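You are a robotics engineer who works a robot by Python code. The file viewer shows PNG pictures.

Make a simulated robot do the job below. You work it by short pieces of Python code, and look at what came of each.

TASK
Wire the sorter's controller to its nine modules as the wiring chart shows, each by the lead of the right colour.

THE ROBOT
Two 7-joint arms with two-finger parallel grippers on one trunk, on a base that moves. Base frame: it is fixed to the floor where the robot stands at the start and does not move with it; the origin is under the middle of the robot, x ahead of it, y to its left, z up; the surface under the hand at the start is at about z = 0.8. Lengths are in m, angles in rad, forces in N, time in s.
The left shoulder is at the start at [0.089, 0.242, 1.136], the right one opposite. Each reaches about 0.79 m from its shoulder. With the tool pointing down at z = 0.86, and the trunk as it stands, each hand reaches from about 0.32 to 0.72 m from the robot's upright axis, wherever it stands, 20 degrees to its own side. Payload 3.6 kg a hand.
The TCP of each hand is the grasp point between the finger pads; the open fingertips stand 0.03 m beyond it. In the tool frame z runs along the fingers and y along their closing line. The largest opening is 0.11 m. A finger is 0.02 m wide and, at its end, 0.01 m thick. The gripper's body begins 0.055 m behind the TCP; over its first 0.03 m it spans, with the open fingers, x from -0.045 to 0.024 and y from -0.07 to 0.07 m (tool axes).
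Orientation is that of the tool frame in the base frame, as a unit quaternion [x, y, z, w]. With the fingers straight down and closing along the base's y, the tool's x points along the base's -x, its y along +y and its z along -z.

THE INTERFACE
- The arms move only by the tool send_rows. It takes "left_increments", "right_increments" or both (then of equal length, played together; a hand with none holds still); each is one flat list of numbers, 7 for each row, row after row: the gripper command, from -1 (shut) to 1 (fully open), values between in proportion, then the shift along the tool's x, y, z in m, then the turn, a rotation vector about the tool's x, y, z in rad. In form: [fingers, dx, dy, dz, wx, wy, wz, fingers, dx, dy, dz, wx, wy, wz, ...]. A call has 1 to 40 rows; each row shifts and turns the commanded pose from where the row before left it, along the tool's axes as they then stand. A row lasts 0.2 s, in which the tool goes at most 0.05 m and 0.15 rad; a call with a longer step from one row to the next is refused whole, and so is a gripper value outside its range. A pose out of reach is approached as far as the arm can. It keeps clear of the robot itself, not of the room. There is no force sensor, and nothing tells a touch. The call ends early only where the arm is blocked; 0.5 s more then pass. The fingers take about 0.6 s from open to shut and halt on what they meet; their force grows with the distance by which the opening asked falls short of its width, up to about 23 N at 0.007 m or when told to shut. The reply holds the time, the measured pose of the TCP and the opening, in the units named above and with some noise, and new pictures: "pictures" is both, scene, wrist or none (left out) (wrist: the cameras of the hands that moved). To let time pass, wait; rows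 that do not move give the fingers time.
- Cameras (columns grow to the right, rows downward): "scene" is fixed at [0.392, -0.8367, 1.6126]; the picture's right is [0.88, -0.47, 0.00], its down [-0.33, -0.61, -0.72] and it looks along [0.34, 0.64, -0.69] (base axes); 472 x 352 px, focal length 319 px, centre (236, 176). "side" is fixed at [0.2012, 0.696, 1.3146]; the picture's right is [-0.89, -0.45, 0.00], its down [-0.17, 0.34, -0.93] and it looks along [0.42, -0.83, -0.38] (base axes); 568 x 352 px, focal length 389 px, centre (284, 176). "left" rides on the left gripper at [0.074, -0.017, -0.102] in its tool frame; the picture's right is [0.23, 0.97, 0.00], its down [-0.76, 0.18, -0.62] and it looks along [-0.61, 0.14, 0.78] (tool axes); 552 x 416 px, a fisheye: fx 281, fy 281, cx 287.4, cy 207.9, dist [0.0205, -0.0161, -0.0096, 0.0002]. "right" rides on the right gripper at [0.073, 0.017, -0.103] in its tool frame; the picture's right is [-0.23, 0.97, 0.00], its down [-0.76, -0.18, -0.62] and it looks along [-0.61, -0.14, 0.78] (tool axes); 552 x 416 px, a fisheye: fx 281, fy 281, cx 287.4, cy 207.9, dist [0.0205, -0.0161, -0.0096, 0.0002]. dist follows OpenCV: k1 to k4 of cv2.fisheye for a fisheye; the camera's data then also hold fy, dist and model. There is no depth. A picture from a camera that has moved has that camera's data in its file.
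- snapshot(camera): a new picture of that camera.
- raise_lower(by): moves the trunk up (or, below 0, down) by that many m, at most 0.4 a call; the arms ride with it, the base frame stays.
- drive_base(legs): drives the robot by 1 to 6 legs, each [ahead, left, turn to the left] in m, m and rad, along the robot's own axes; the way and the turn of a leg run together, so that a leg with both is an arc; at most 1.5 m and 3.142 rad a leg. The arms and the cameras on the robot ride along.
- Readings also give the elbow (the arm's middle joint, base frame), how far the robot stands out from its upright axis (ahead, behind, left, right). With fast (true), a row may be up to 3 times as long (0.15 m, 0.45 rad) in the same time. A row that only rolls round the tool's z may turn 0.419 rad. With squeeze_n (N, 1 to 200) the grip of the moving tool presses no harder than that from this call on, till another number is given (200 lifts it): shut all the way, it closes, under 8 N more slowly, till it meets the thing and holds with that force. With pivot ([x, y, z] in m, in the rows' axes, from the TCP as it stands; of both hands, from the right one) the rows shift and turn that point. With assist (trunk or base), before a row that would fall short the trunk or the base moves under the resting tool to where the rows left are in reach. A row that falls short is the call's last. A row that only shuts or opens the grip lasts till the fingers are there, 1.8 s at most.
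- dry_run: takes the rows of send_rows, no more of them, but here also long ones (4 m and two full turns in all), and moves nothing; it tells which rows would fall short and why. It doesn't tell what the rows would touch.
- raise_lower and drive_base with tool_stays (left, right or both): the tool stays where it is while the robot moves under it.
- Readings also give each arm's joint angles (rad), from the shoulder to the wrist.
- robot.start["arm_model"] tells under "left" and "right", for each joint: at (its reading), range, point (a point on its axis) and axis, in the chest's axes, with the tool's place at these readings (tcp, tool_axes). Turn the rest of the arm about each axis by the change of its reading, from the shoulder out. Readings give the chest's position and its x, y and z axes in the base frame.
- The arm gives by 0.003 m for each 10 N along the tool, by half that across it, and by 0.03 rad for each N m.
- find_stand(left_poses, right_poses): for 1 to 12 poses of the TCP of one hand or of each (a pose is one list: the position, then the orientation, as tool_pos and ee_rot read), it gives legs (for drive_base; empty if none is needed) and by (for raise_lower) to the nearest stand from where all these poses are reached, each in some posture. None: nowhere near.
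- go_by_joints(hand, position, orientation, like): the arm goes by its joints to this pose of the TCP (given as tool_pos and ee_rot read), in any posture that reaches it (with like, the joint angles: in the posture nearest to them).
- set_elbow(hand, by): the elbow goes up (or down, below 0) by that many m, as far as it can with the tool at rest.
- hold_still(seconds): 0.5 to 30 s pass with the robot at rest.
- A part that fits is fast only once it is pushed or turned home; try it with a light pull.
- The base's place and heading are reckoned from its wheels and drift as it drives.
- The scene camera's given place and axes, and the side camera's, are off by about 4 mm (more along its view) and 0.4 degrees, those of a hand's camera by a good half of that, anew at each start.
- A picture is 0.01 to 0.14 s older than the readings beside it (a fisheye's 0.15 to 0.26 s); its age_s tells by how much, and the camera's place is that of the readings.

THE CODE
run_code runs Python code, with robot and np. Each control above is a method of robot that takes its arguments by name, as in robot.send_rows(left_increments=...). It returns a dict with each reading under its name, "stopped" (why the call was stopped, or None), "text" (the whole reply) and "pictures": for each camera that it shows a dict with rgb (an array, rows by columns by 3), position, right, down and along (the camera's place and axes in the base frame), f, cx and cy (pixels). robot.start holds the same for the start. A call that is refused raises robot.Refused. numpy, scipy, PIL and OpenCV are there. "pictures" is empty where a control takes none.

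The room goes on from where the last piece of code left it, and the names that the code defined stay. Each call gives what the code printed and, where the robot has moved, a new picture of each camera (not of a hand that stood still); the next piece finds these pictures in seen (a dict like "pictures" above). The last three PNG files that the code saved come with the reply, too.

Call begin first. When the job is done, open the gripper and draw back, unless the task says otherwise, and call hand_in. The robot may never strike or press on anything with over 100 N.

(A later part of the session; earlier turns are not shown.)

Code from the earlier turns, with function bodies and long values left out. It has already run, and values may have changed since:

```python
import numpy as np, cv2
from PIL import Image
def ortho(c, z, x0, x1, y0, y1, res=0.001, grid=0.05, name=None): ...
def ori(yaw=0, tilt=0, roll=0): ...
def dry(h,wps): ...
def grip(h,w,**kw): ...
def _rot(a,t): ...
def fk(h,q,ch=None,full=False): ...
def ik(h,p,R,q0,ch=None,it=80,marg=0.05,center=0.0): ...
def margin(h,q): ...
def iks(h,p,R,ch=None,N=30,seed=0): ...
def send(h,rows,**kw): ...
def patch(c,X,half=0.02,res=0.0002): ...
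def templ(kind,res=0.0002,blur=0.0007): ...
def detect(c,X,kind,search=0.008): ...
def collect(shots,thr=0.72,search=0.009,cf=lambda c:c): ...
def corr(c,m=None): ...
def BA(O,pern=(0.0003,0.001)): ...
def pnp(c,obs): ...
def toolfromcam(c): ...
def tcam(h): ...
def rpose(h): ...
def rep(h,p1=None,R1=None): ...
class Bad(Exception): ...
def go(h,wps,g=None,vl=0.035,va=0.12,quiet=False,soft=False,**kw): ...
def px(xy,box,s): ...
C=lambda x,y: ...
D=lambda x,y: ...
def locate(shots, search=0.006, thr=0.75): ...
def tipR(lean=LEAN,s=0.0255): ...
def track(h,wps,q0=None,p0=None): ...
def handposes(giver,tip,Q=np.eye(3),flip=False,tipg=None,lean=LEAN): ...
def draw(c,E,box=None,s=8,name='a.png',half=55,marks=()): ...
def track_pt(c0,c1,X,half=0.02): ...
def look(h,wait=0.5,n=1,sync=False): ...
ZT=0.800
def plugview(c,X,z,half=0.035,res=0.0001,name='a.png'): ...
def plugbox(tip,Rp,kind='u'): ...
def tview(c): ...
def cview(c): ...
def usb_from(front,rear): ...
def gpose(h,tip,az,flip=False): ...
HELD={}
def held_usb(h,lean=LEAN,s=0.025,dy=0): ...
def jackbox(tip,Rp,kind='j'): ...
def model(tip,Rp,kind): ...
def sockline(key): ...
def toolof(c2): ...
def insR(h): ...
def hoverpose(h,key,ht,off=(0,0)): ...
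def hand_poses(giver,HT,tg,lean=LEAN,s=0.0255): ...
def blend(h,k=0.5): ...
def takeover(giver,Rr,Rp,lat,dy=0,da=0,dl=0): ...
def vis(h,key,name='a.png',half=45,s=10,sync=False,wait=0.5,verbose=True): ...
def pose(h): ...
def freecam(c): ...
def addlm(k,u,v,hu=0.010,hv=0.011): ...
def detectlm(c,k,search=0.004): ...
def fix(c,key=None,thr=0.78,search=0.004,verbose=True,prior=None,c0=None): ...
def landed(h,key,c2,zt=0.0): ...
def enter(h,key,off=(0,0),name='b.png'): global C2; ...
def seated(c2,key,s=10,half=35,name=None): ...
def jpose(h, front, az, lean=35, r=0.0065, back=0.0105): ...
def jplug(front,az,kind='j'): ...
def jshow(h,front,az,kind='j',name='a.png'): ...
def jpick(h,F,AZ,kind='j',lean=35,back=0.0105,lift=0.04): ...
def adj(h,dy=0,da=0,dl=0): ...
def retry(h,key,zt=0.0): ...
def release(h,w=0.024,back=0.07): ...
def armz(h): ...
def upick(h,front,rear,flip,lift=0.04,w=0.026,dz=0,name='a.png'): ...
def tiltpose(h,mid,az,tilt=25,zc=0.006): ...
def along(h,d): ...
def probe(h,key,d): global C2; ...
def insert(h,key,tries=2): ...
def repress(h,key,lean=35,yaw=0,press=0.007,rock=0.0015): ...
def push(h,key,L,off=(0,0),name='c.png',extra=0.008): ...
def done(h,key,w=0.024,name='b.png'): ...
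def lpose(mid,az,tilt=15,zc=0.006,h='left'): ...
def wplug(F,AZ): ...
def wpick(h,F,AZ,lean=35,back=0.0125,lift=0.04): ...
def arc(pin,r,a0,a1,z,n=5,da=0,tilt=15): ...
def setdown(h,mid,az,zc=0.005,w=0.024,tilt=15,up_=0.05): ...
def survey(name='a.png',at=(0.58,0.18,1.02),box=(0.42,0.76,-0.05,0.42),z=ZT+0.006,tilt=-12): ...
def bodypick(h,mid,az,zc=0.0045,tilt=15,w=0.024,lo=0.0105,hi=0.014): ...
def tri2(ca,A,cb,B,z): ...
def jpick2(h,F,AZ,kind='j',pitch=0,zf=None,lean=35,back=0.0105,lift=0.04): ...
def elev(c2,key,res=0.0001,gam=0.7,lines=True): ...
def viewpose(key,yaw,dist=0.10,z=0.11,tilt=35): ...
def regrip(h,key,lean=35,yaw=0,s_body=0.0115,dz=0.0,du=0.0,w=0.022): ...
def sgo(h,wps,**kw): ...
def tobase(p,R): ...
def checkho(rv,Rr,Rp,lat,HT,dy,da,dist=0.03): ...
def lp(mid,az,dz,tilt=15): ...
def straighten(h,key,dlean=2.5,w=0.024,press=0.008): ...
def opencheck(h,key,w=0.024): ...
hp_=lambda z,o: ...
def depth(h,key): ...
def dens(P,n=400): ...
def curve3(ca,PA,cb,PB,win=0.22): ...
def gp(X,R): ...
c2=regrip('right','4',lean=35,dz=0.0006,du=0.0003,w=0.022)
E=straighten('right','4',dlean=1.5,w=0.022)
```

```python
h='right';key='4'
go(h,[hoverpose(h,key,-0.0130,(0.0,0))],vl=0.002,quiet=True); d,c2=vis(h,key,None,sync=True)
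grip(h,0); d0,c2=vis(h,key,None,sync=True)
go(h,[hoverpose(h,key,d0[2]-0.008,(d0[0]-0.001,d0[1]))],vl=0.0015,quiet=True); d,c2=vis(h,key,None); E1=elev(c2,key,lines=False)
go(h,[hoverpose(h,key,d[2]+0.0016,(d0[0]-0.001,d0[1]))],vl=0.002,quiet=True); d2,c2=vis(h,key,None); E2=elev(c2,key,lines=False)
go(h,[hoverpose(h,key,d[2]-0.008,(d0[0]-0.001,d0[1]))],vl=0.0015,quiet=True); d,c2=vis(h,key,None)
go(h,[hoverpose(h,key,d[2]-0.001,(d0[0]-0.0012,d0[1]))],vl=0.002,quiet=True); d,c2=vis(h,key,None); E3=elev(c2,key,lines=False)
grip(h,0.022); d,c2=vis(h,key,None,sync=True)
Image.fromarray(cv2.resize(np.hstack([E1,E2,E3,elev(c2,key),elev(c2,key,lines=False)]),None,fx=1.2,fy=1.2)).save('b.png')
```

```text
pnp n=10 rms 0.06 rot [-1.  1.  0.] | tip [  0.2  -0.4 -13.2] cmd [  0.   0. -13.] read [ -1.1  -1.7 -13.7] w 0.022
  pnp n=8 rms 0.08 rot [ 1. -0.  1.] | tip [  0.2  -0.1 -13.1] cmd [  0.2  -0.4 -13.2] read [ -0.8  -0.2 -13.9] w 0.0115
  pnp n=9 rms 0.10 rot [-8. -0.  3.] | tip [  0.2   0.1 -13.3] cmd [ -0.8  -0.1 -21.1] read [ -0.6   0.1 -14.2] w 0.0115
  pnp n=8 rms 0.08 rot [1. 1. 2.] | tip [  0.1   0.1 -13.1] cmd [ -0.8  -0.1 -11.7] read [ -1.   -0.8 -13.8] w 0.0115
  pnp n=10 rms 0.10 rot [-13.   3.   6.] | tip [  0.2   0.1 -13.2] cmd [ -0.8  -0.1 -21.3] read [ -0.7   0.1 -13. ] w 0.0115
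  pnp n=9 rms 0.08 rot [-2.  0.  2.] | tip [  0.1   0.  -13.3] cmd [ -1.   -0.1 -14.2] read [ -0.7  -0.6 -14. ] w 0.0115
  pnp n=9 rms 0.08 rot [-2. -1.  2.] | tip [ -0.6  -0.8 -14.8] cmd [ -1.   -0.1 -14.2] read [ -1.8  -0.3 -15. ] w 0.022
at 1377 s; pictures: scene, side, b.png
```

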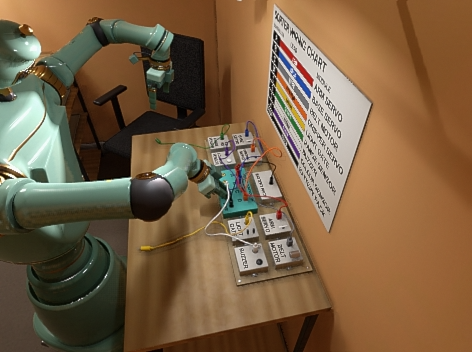

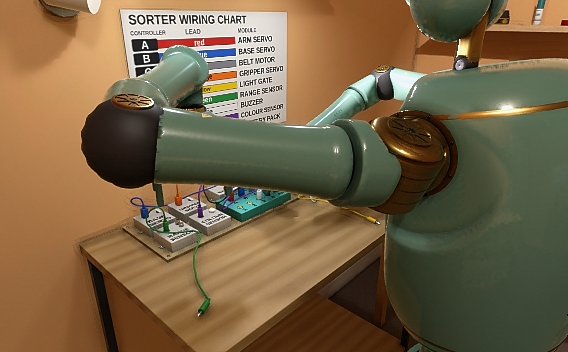

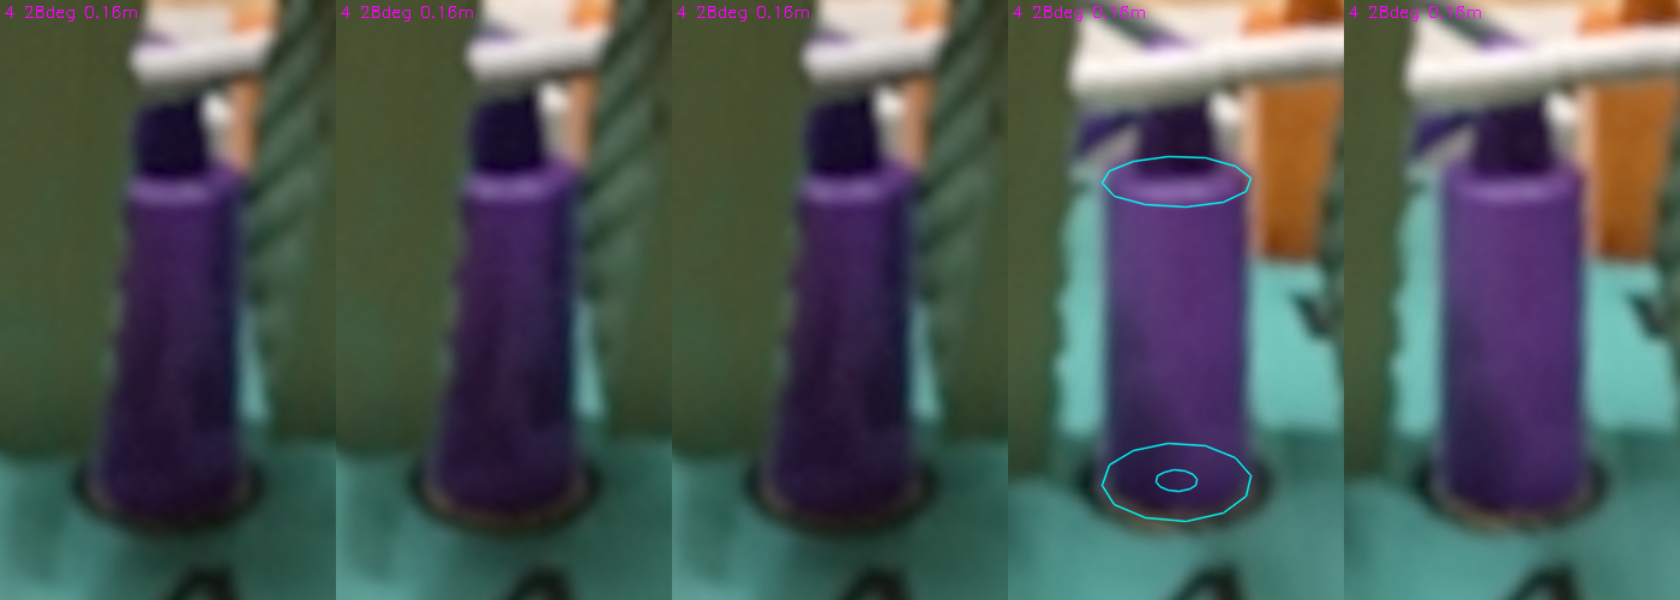

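```python
c2=done('right','4',0.022,name='c.png')
sgo('right',[(np.array([0.62,-0.10,1.0]),ori(0,33)),(np.array([0.62,-0.22,1.05]),ori(-5,30)),(np.array([0.61,-0.33,1.08]),ori(-25,28))],quiet=True)
sgo('left',[(np.array([0.56,0.36,0.95]),ori(-45,-20))],quiet=True)
c=cview(look('left',n=3)); plugview(c,[0.512,0.395],ZT+0.00625,0.04,0.0001,'a.png')
p,R=jpose('left',(0.508,0.406),115,r=0.00625); print(p)
print(dry('left',[(p+[0,0,0.08],ori(295,-40)),(p+[0,0,0.03],R),(p,R)]))
```

```text
pnp n=7 rms 0.04 rot [-2. -0.  1.] |[0.5208 0.3757 0.8266]
every row is in reach
at 1384 s; pictures: scene, right, left, side, c.png, a.png
```

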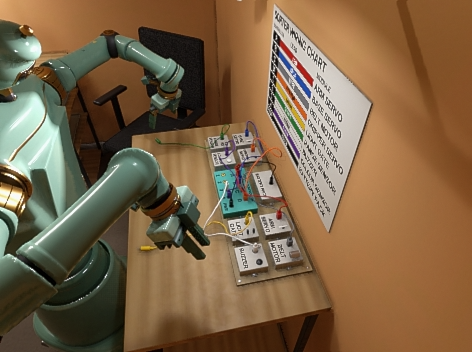

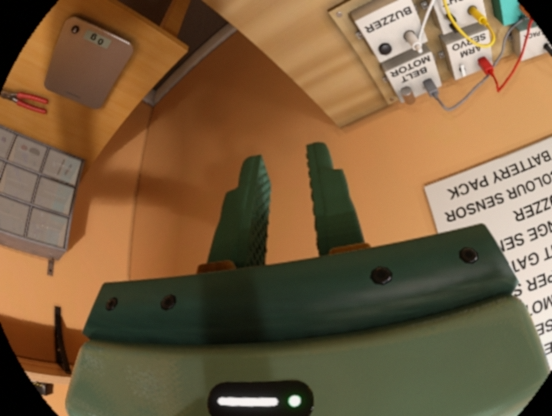

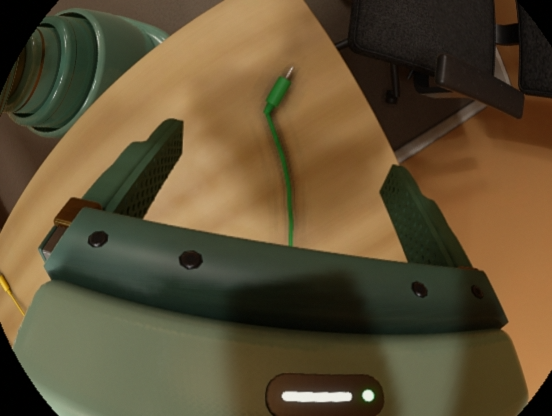

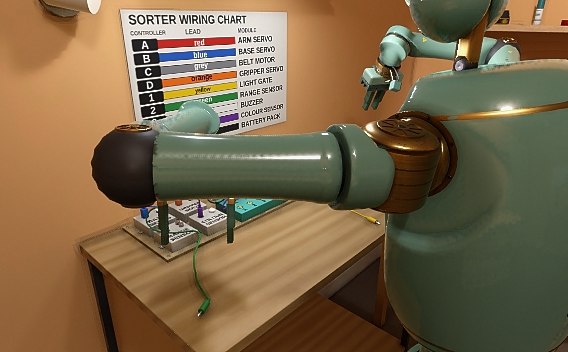

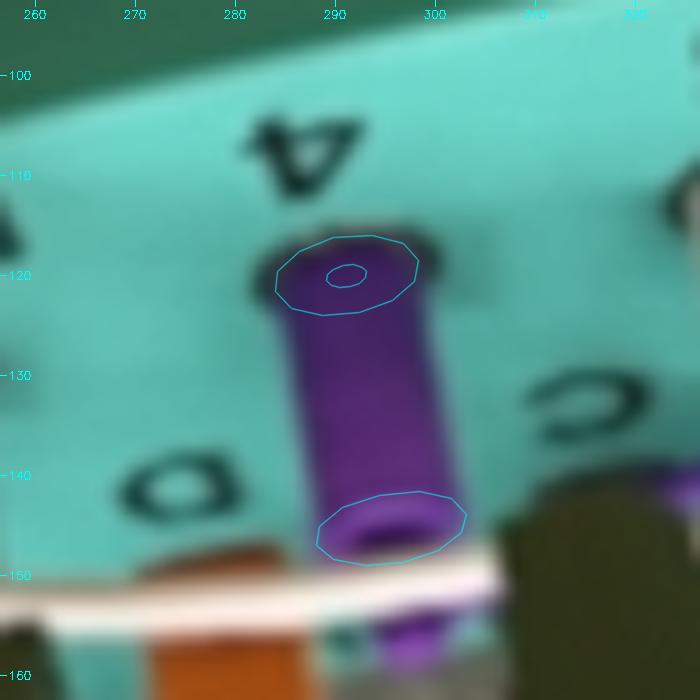

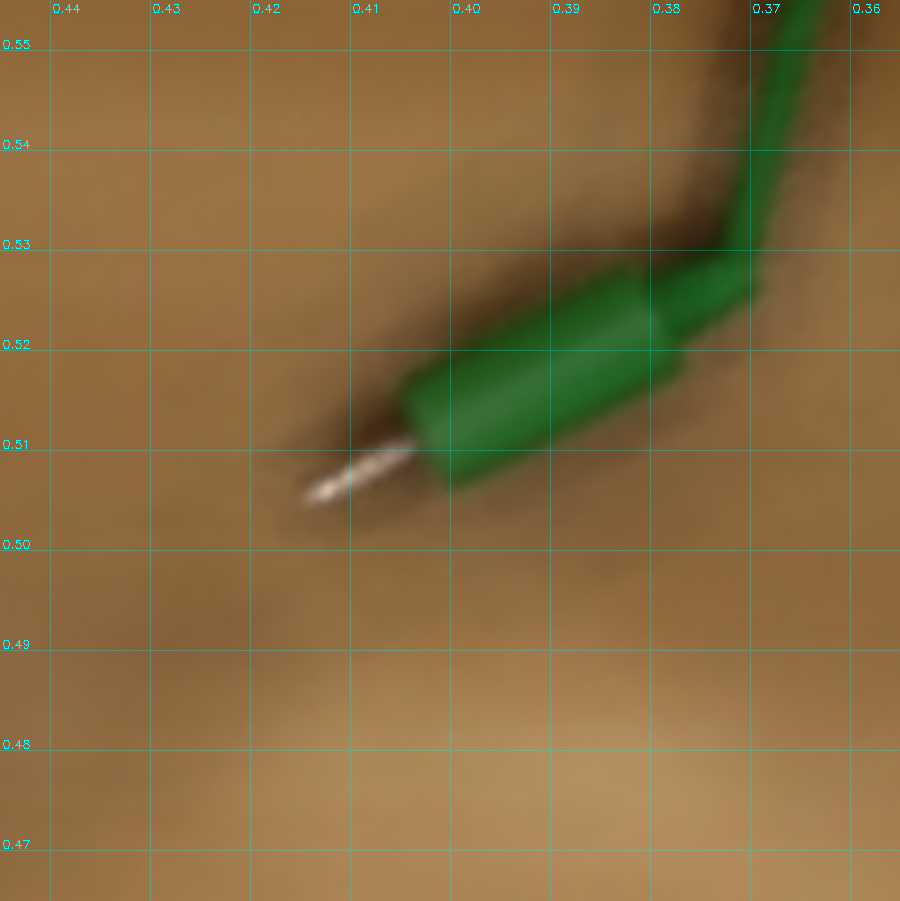

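```python
F=(0.511,0.4022);AZ=116.3
p,R=jpose('left',F,AZ,r=0.00625); grip('left',0.034)
sgo('left',[(p+[0,0,0.08],ori(AZ+180,-40)),(p+[0,0,0.03],R)],vl=0.02); blend('left',0.8); c=jshow('left',F,AZ,'j')
```

```text
left p=[0.5249 0.3708 0.8554] w=0.0341 q=[ 1.79  0.63 -2.21  1.83  2.52 -2.5   1.1 ] err mm=[ 0.4 -1.4 -1.2] deg=[ 0.3 -0.   0.1]
  blend left [-0.1 -1.3 -0.8] [ 2.5 -2.9  1.2]
at 1388 s; pictures: scene, left, side, a.png
```

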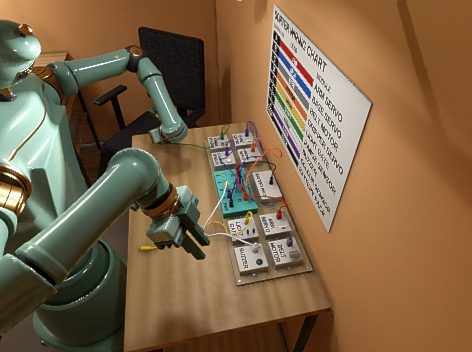

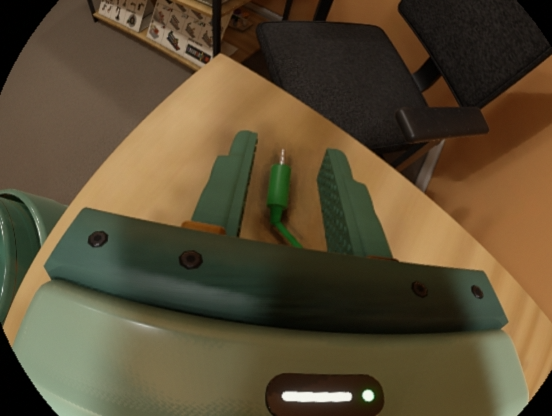

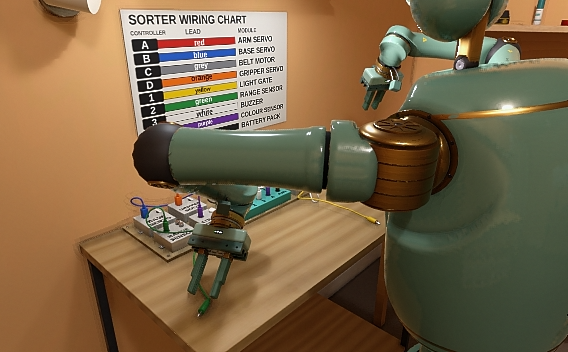

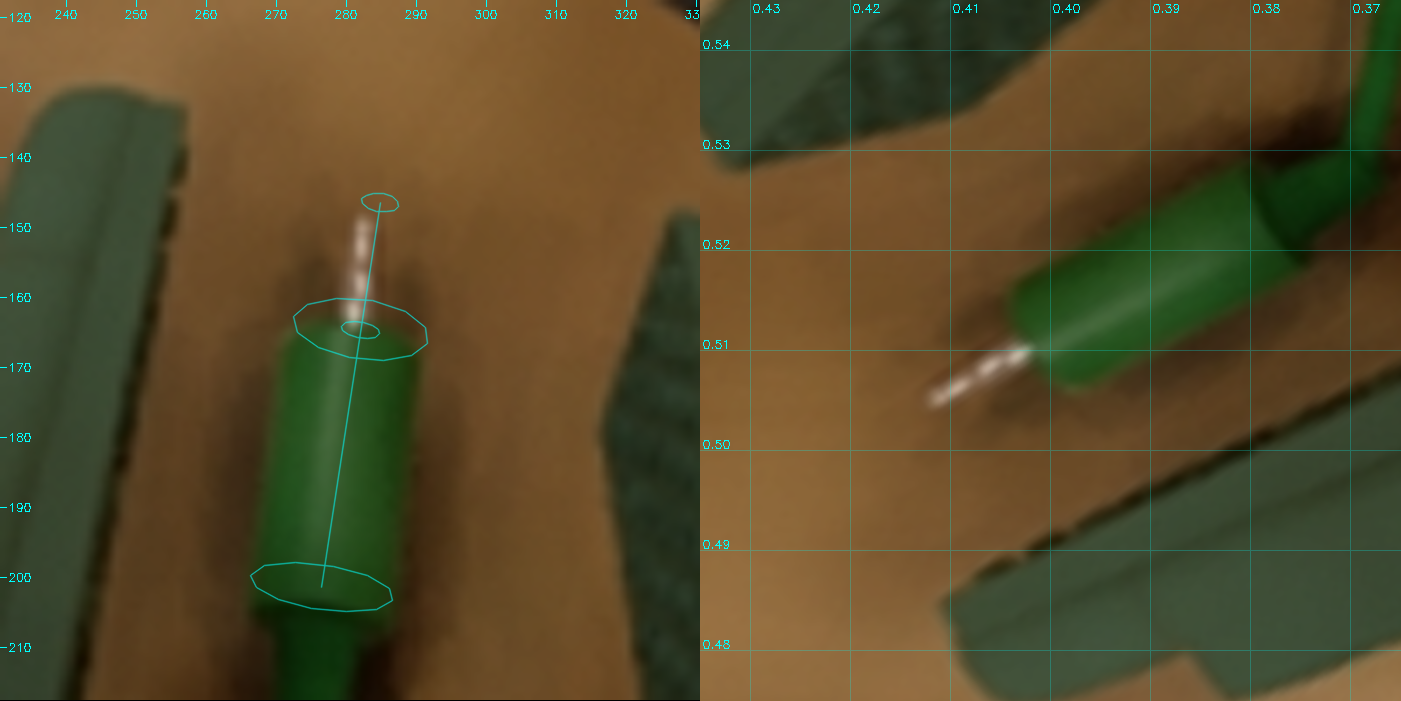

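```python
F=(0.5112,0.4001);AZ=118.5
grip('left',0.025); c=jpick2('left',F,AZ,'j',back=0.0115,lift=0.035)
```

```text
at pick [1.6 0.7 0.5] [ 1.  -1.1 -1.1]
width 0.0115
[0.0105 0.0012 0.0505] 0.0115
at 1392 s; pictures: scene, left, side, a.png
```

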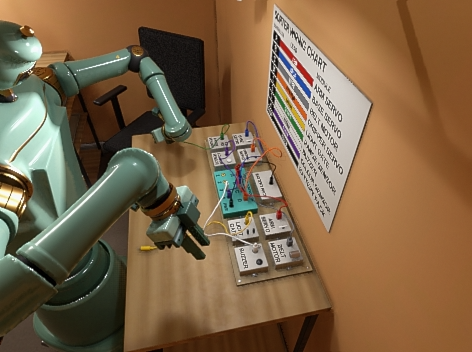

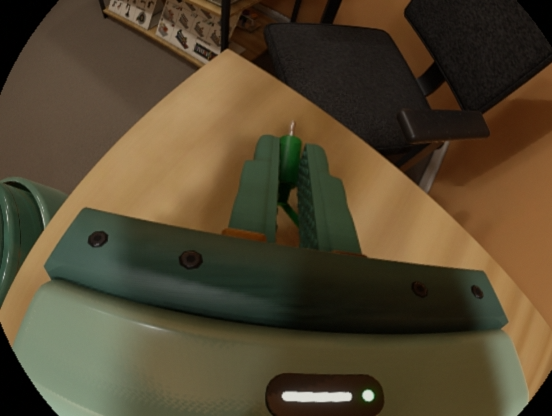

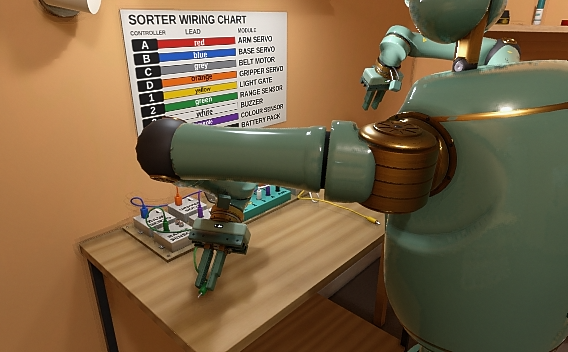

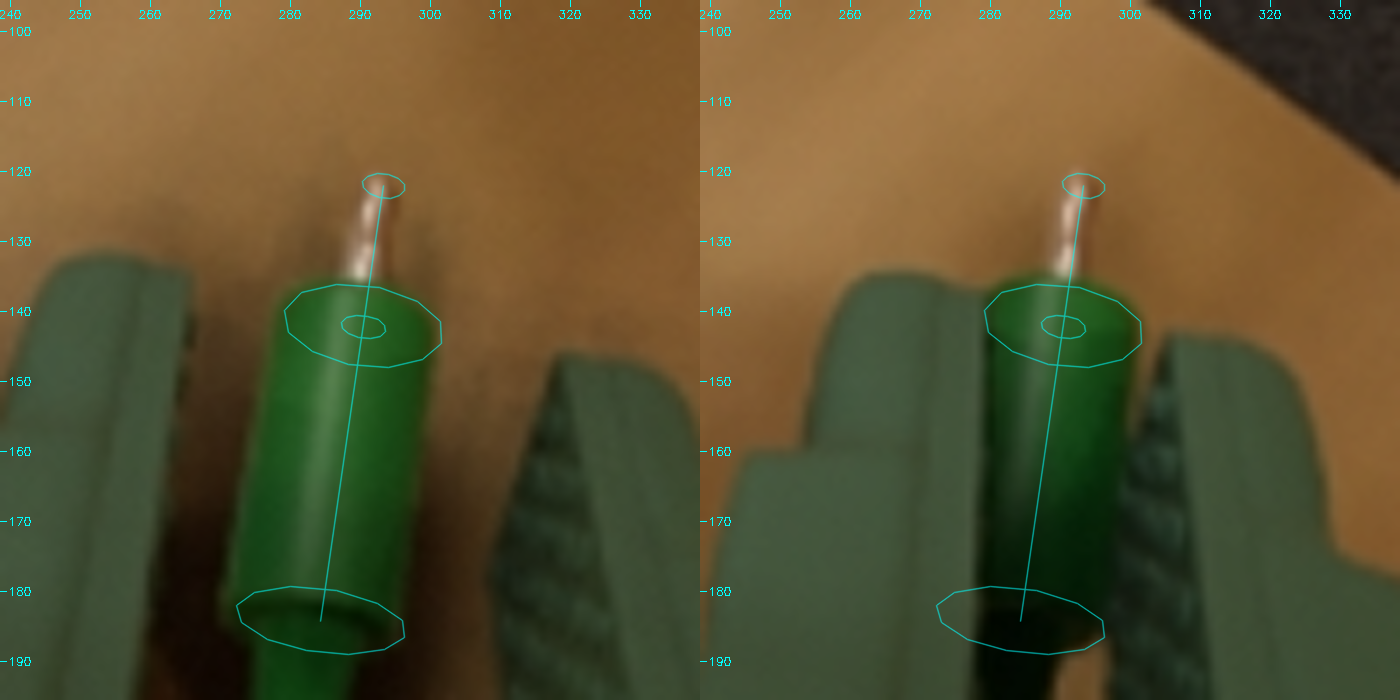

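```python
adj('left',-0.0003,0.0005); along('left',-0.0018); HELD['left']['lean']=37
sgo('left',[(np.array([0.54,0.35,0.91]),ori(-55,-35)),(np.array([0.57,0.28,0.95]),ori(-25,5)),(np.array([0.60,0.18,0.96]),ori(-5,30)),hoverpose('left','2',0.04,(-0.07,0.0))],vl=0.018)
d,c2=vis('left','2',half=110,s=4,sync=True)
```

```text
left p=[0.6463 0.0681 0.9242] w=0.0115 q=[ 1.73  0.34 -1.72  1.98  1.41 -1.83  2.3 ] err mm=[ 0.9  0.8 -0.5] deg=[0.2 0.2 0.1]
  pnp n=8 rms 0.05 rot [ 1. -0.  1.] | tip [-68.3   0.8  40.4] cmd [-70.   0.  40.] read [-69.6   0.1  39. ] w 0.0115
at 1398 s; pictures: scene, left, side, a.png
```

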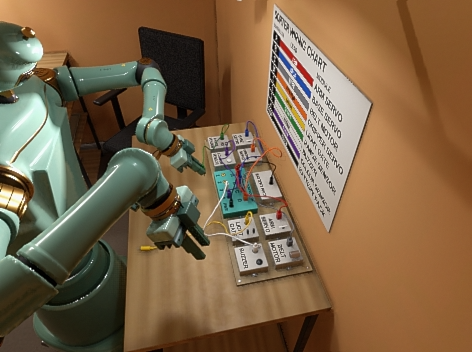

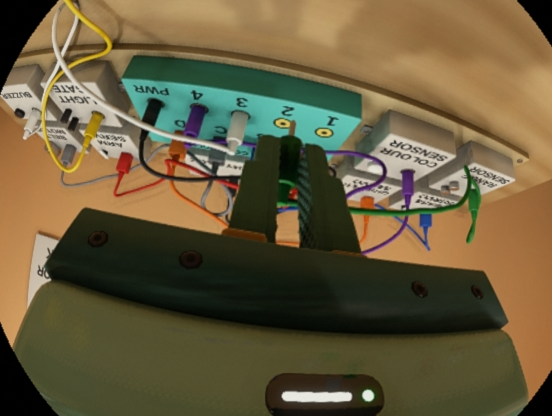

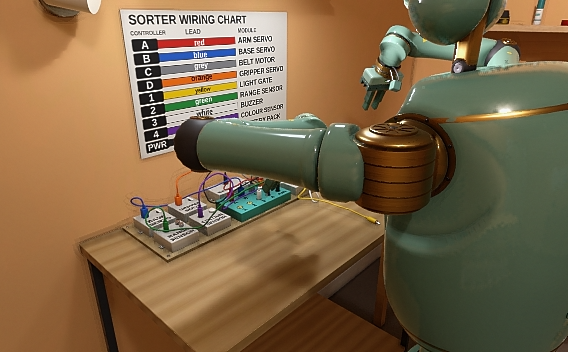

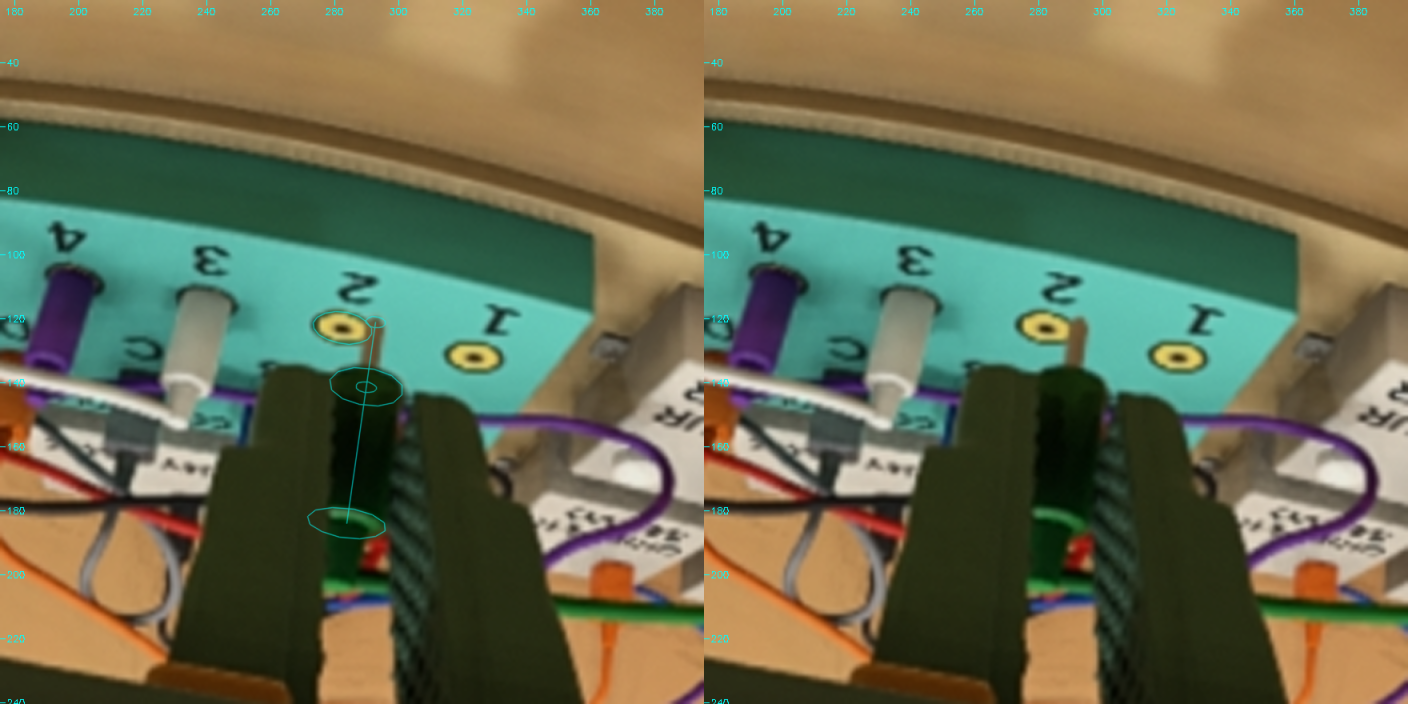

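```python
sgo('left',[hoverpose('left','2',0.012,(-0.025,0.0)),hoverpose('left','2',0.005,(0,0))],vl=0.008,quiet=True)
d,c2=vis('left','2',half=70,s=7,sync=True)
```

```text
pnp n=9 rms 0.07 rot [-3. -0. -0.] | tip [1.8 0.8 3.7] cmd [0. 0. 5.] read [-0.1  1.1  5. ] w 0.0115
at 1402 s; pictures: scene, left, side, a.png
```

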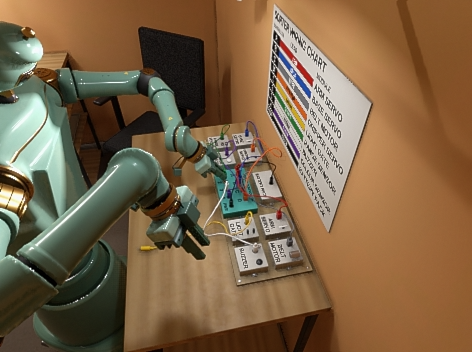

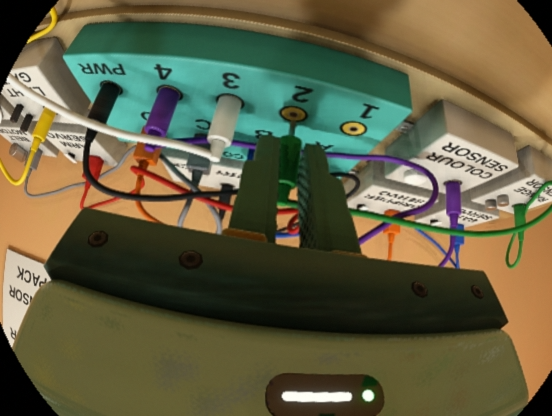

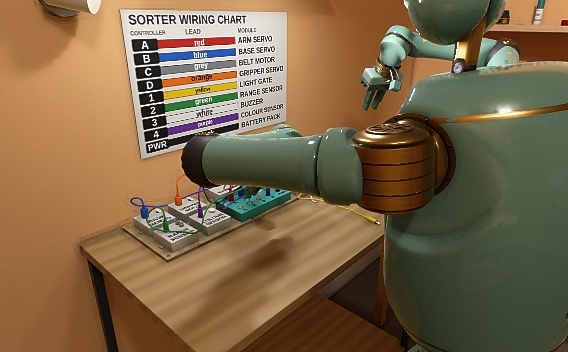

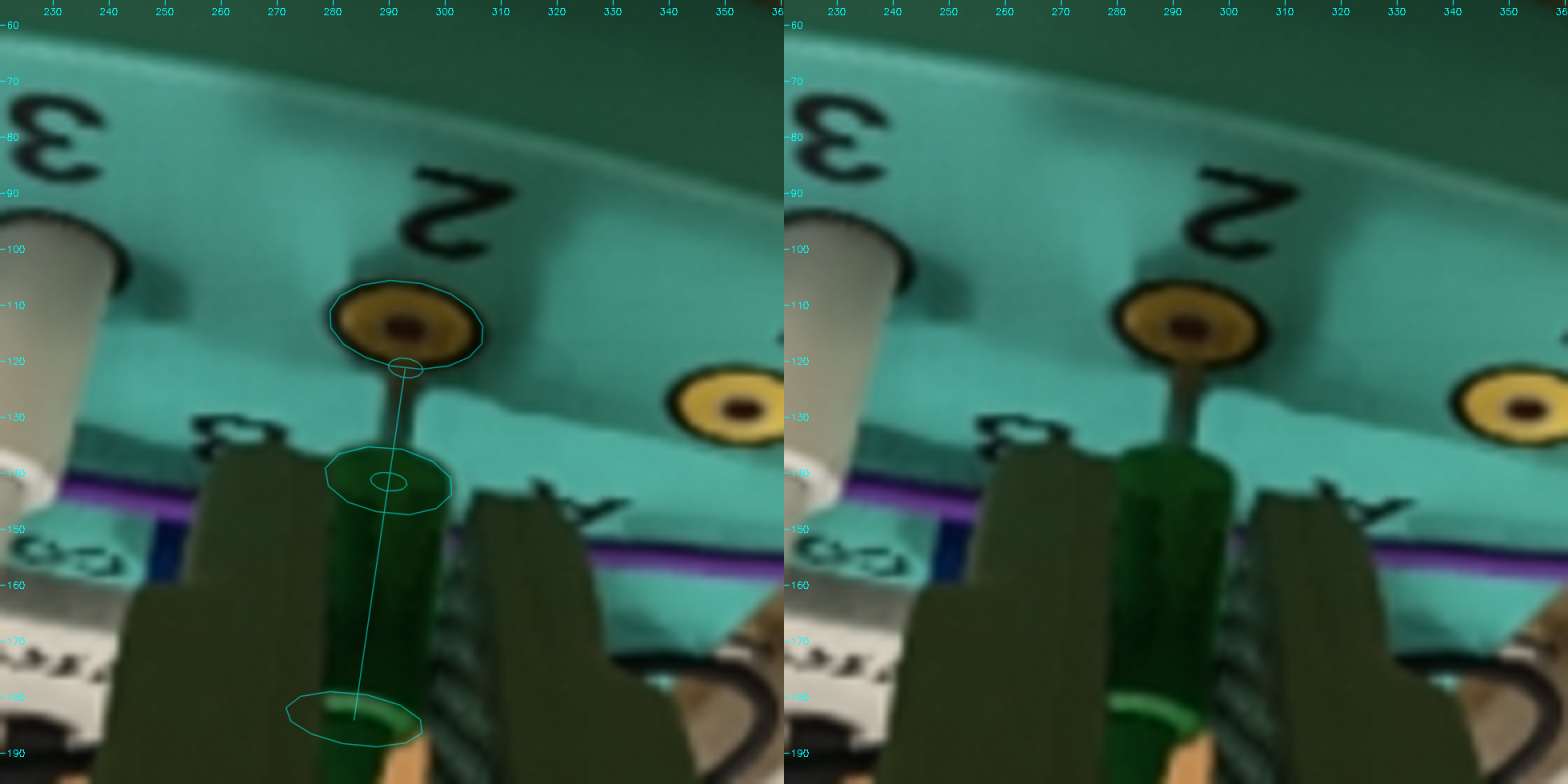

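```python
ok=insert('left','2'); print(ok,depth('left','2'))
if depth('left','2')<-0.011: opencheck('left','2',w=0.023)
```

```text
pnp n=10 rms 0.14 rot [-4.  1. -0.] | tip [ 0.1 -0.7  4.2] cmd [0. 0. 4.] read [-0.7 -1.5  3.9] w 0.0115
  pnp n=10 rms 0.15 rot [-4.  0. -0.] | tip [-0.5 -0.7  3.6] cmd [0. 0. 3.] read [-2.  -1.   3.5] w 0.0115
  pnp n=10 rms 0.07 rot [-0.  0.  1.] | tip [ 0.2  0.2 -3.6] cmd [ 0.   0.  -4.5] read [-0.5  0.6 -3.3] w 0.0115
  pnp n=8 rms 0.16 rot [-1. -0.  1.] | tip [ 0.3  0.2 -7.3] cmd [ 0.  0. -9.] read [-1.2 -0.1 -7.7] w 0.0115
  pnp n=10 rms 0.06 rot [-7. -0.  1.] | tip [ 0.3  0.2 -9.4] cmd [  0.2   0.1 -14.5] read [-1.4 -0.1 -9.2] w 0.0115
  pnp n=10 rms 0.16 rot [-6. -0.  1.] | tip [  0.5   0.2 -13.2] cmd [  0.2   0.1 -18.5] read [ -1.2  -0.2 -13.1] w 0.0115
  pnp n=9 rms 0.10 rot [-4. -1. -1.] | tip [  0.4   0.2 -13.3] cmd [  0.3   0.1 -21.5] read [ -1.   -0.5 -14.3] w 0.0115
  pnp n=9 rms 0.05 rot [ 2. -3. -1.] | tip [  0.5   0.1 -13.2] cmd [  0.3   0.1 -11.7] read [ -1.6  -0.5 -13.3] w 0.0115
  pnp n=9 rms 0.11 rot [-5. -4. -3.] | tip [  0.5   0.1 -13.4] cmd [  0.3   0.1 -21.3] read [ -0.5  -1.7 -13.6] w 0.0115
pushed to -13.3, light pull -13.2, pressed again -13.4, corrected depth -13.0
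True -0.013812478346120982
  pnp n=8 rms 0.07 rot [ 2. -2.  1.] | tip [ -1.2   0.7 -13.7] cmd [  0.3   0.1 -13.8] read [ -3.3  -0.4 -13.3] w 0.0235
at 1418 s; pictures: scene, left, side, c.png, b.png
```

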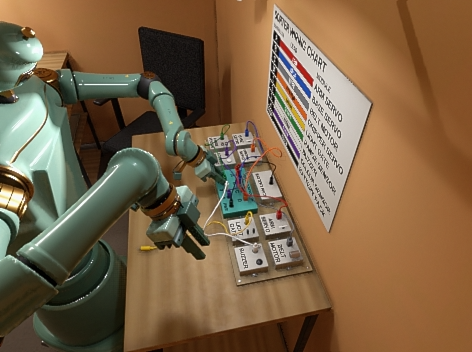

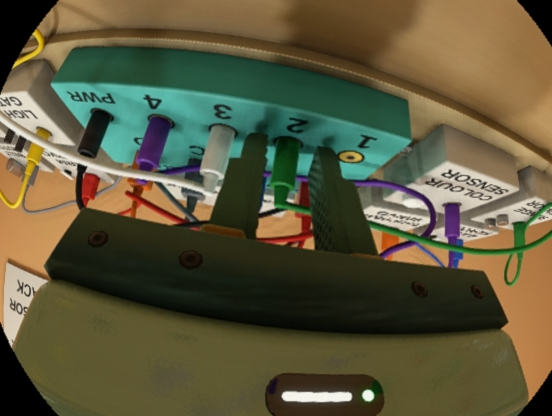

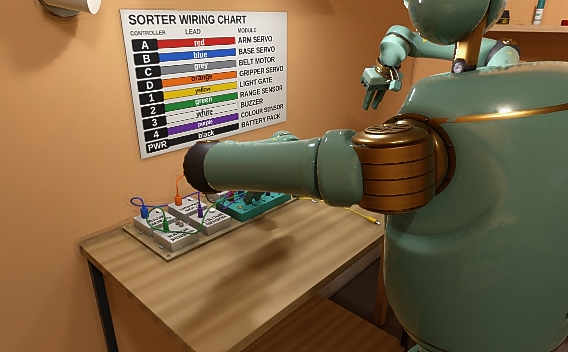

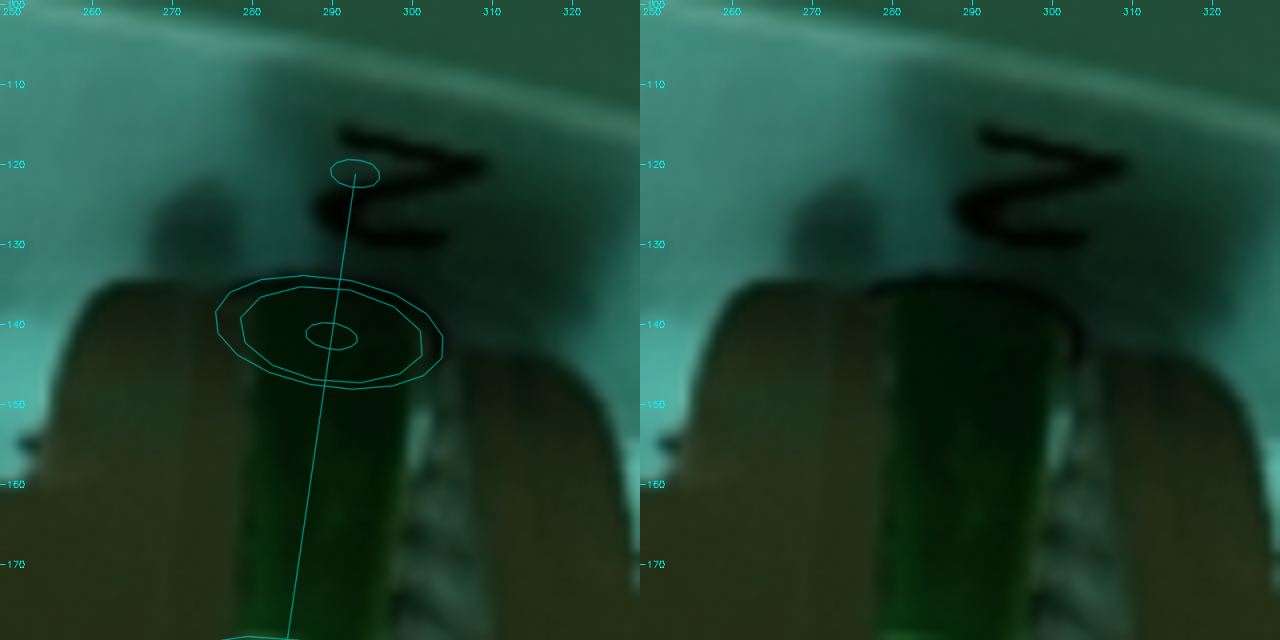

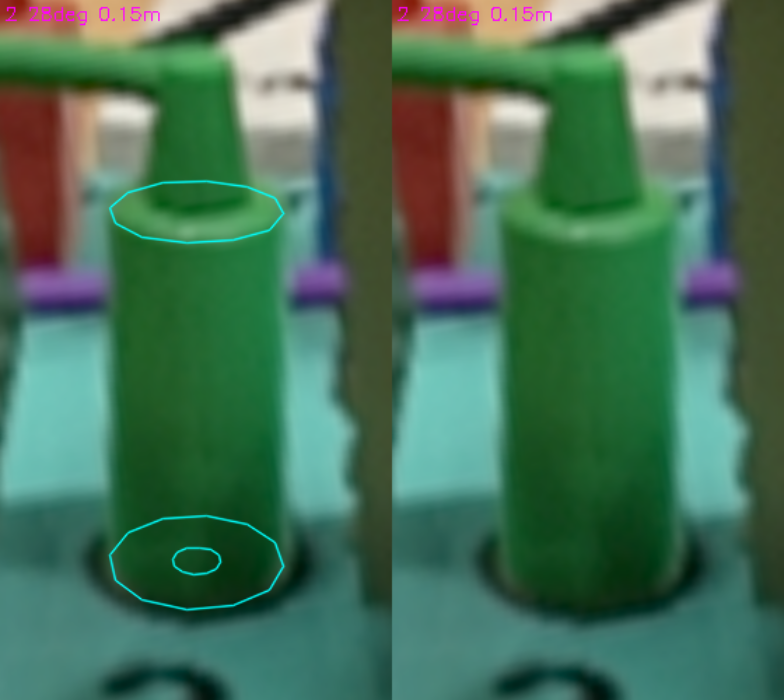

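```python
c2=done('left','2',0.023,name='c.png')
sgo('left',[(np.array([0.60,0.22,0.99]),ori(0,20))],quiet=True); grip('left',0.11); cA=cview(look('left',n=3)); Image.fromarray(cv2.resize(cA['rgb'],None,fx=2.5,fy=2.5,interpolation=cv2.INTER_CUBIC)).save('a.png')
sgo('left',[(np.array([0.66,0.15,1.0]),ori(0,5))],quiet=True); cB=cview(look('left',n=3)); Image.fromarray(cv2.resize(cB['rgb'],None,fx=2.5,fy=2.5,interpolation=cv2.INTER_CUBIC)).save('b.png')
```

```text
pnp n=8 rms 0.06 rot [ 3. -1.  1.] |
at 1425 s; pictures: scene, left, side, c.png, a.png, b.png
```

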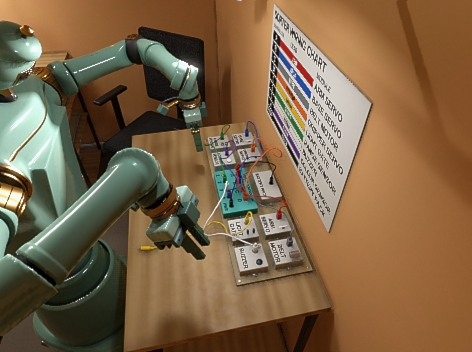

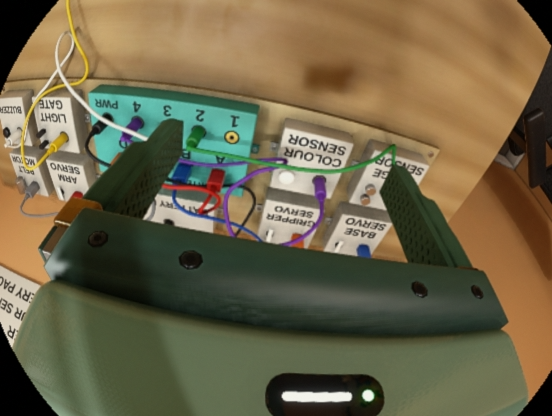

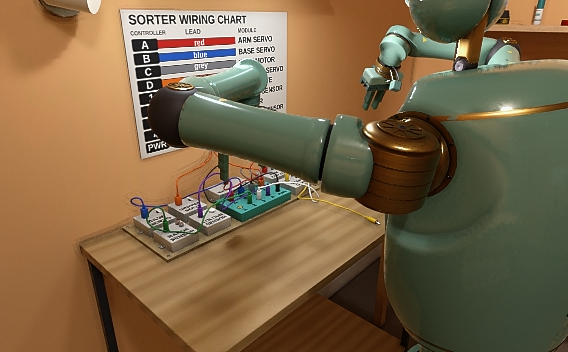

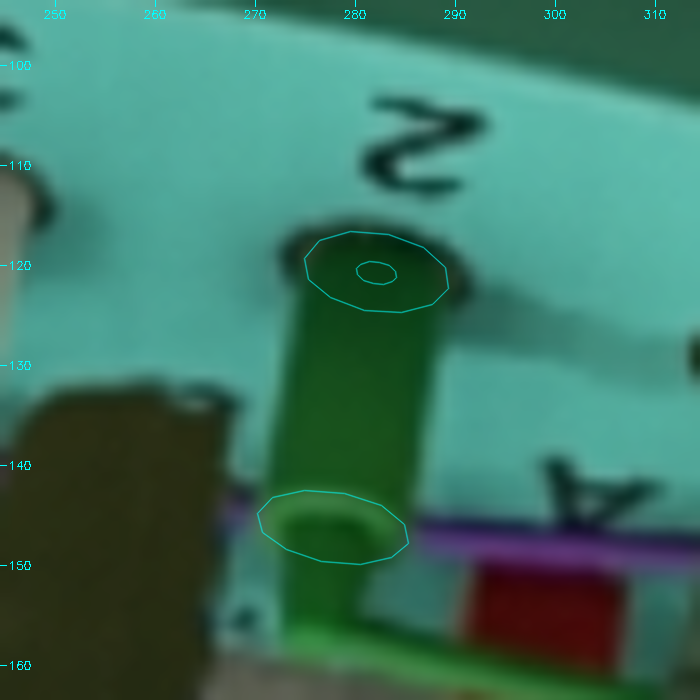

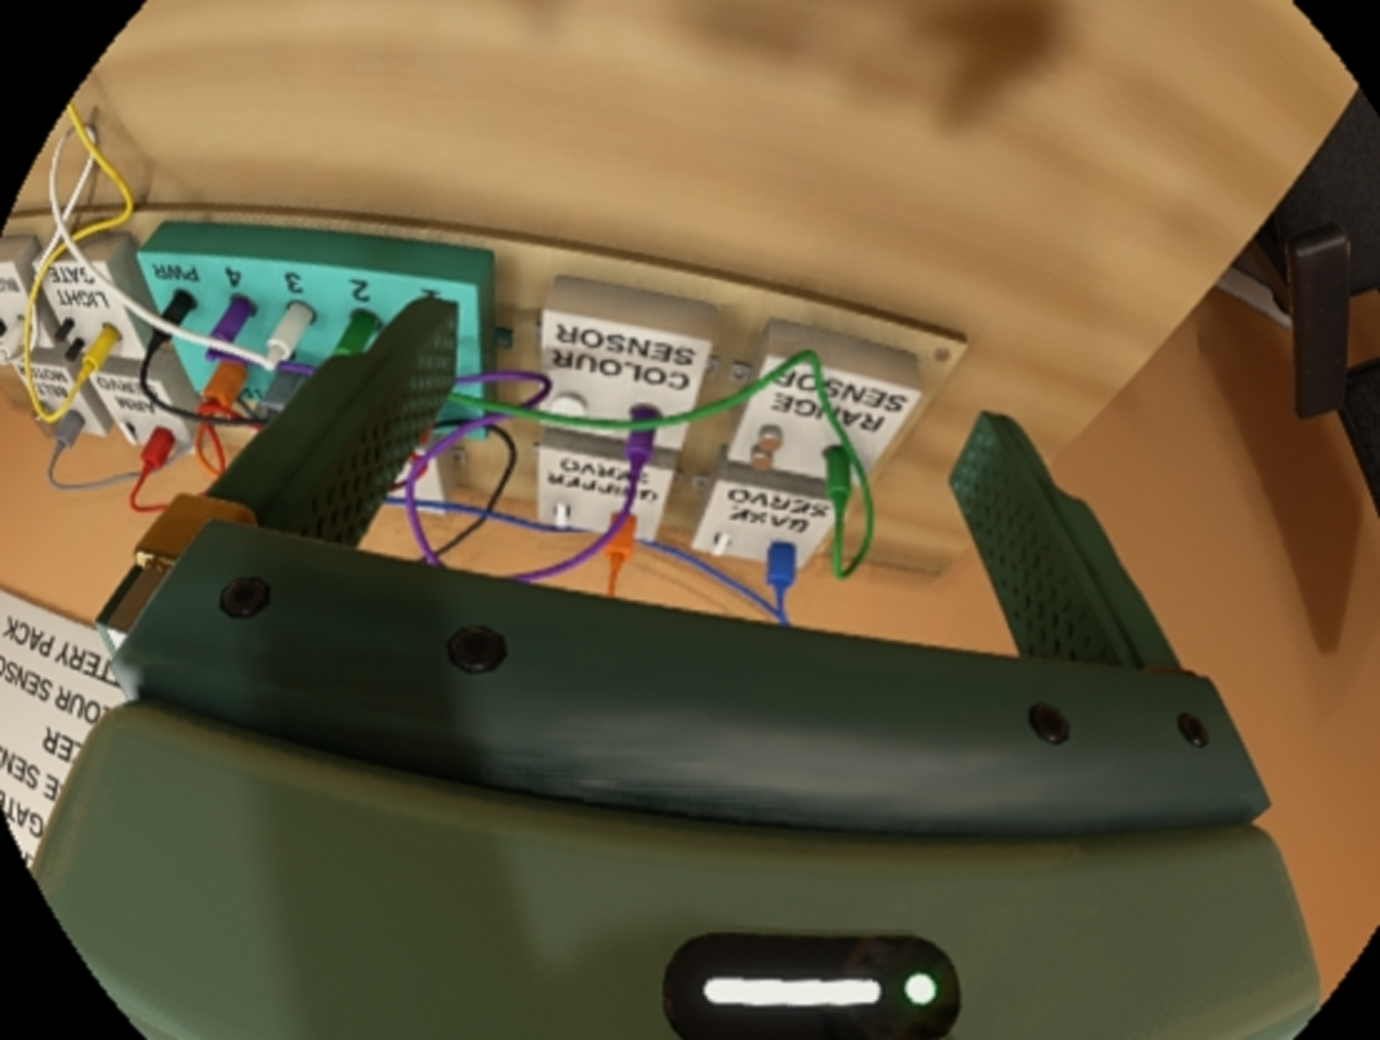

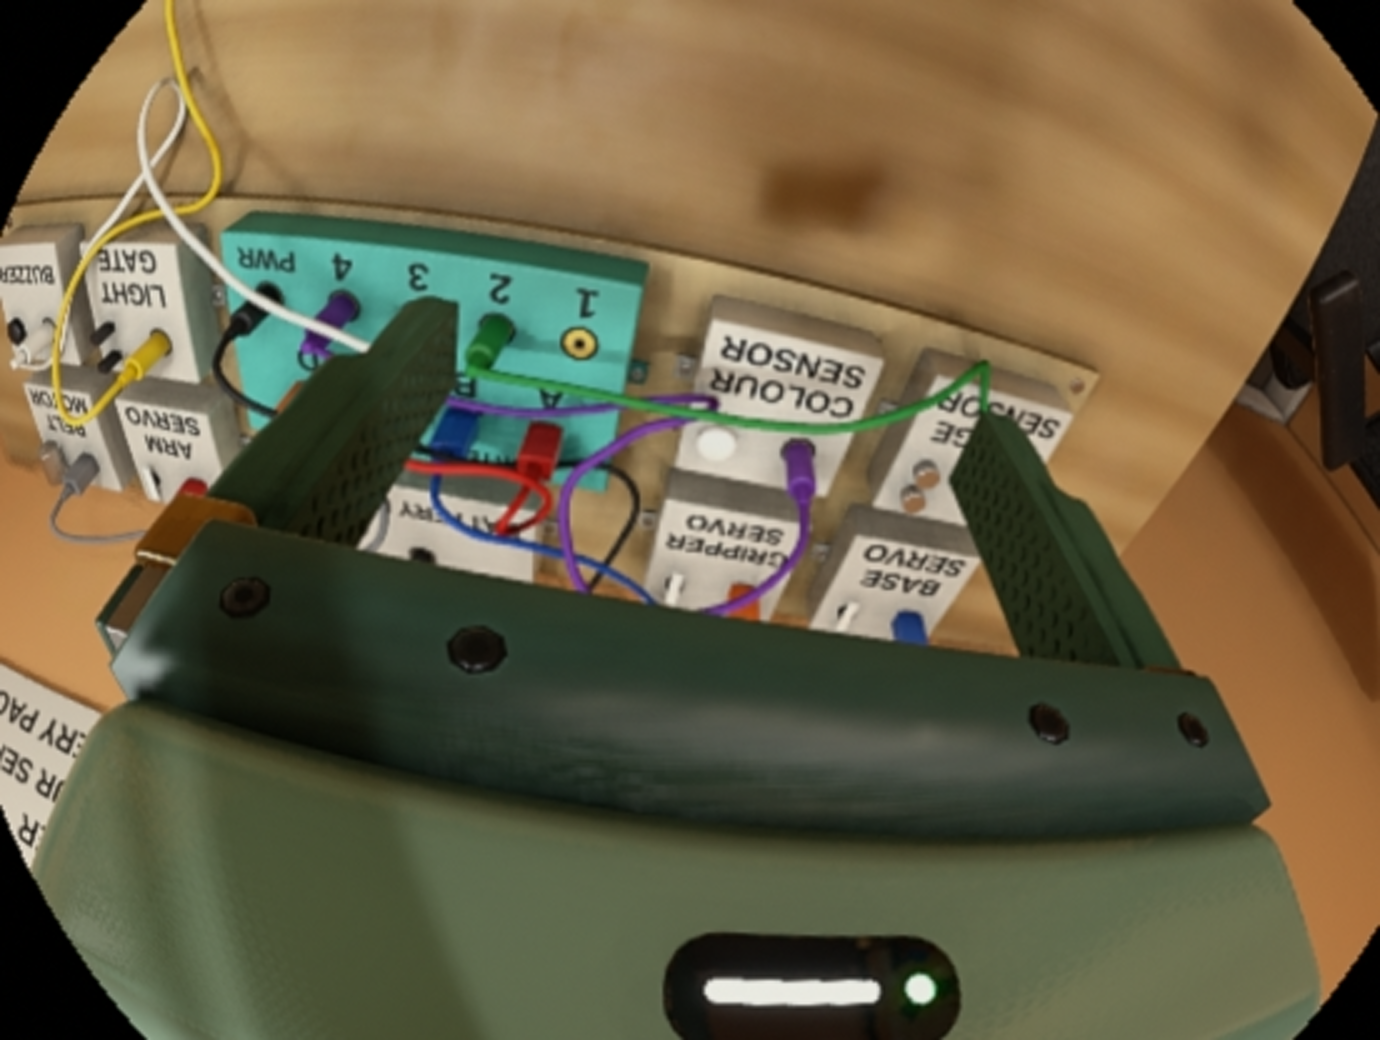

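```python
sgo('left',[(np.array([0.56,0.0,0.97]),ori(0,-10))],quiet=True)
c=cview(look('left',n=3)); ortho(c,ZT+0.006,0.40,0.72,-0.2,0.14,0.00033,grid=0.02,name='a.png'); plugview(c,[0.45,-0.11],ZT+0.00625,0.04,0.0001,'b.png')
```

```text
at 1427 s; pictures: scene, left, side, a.png, b.png
```

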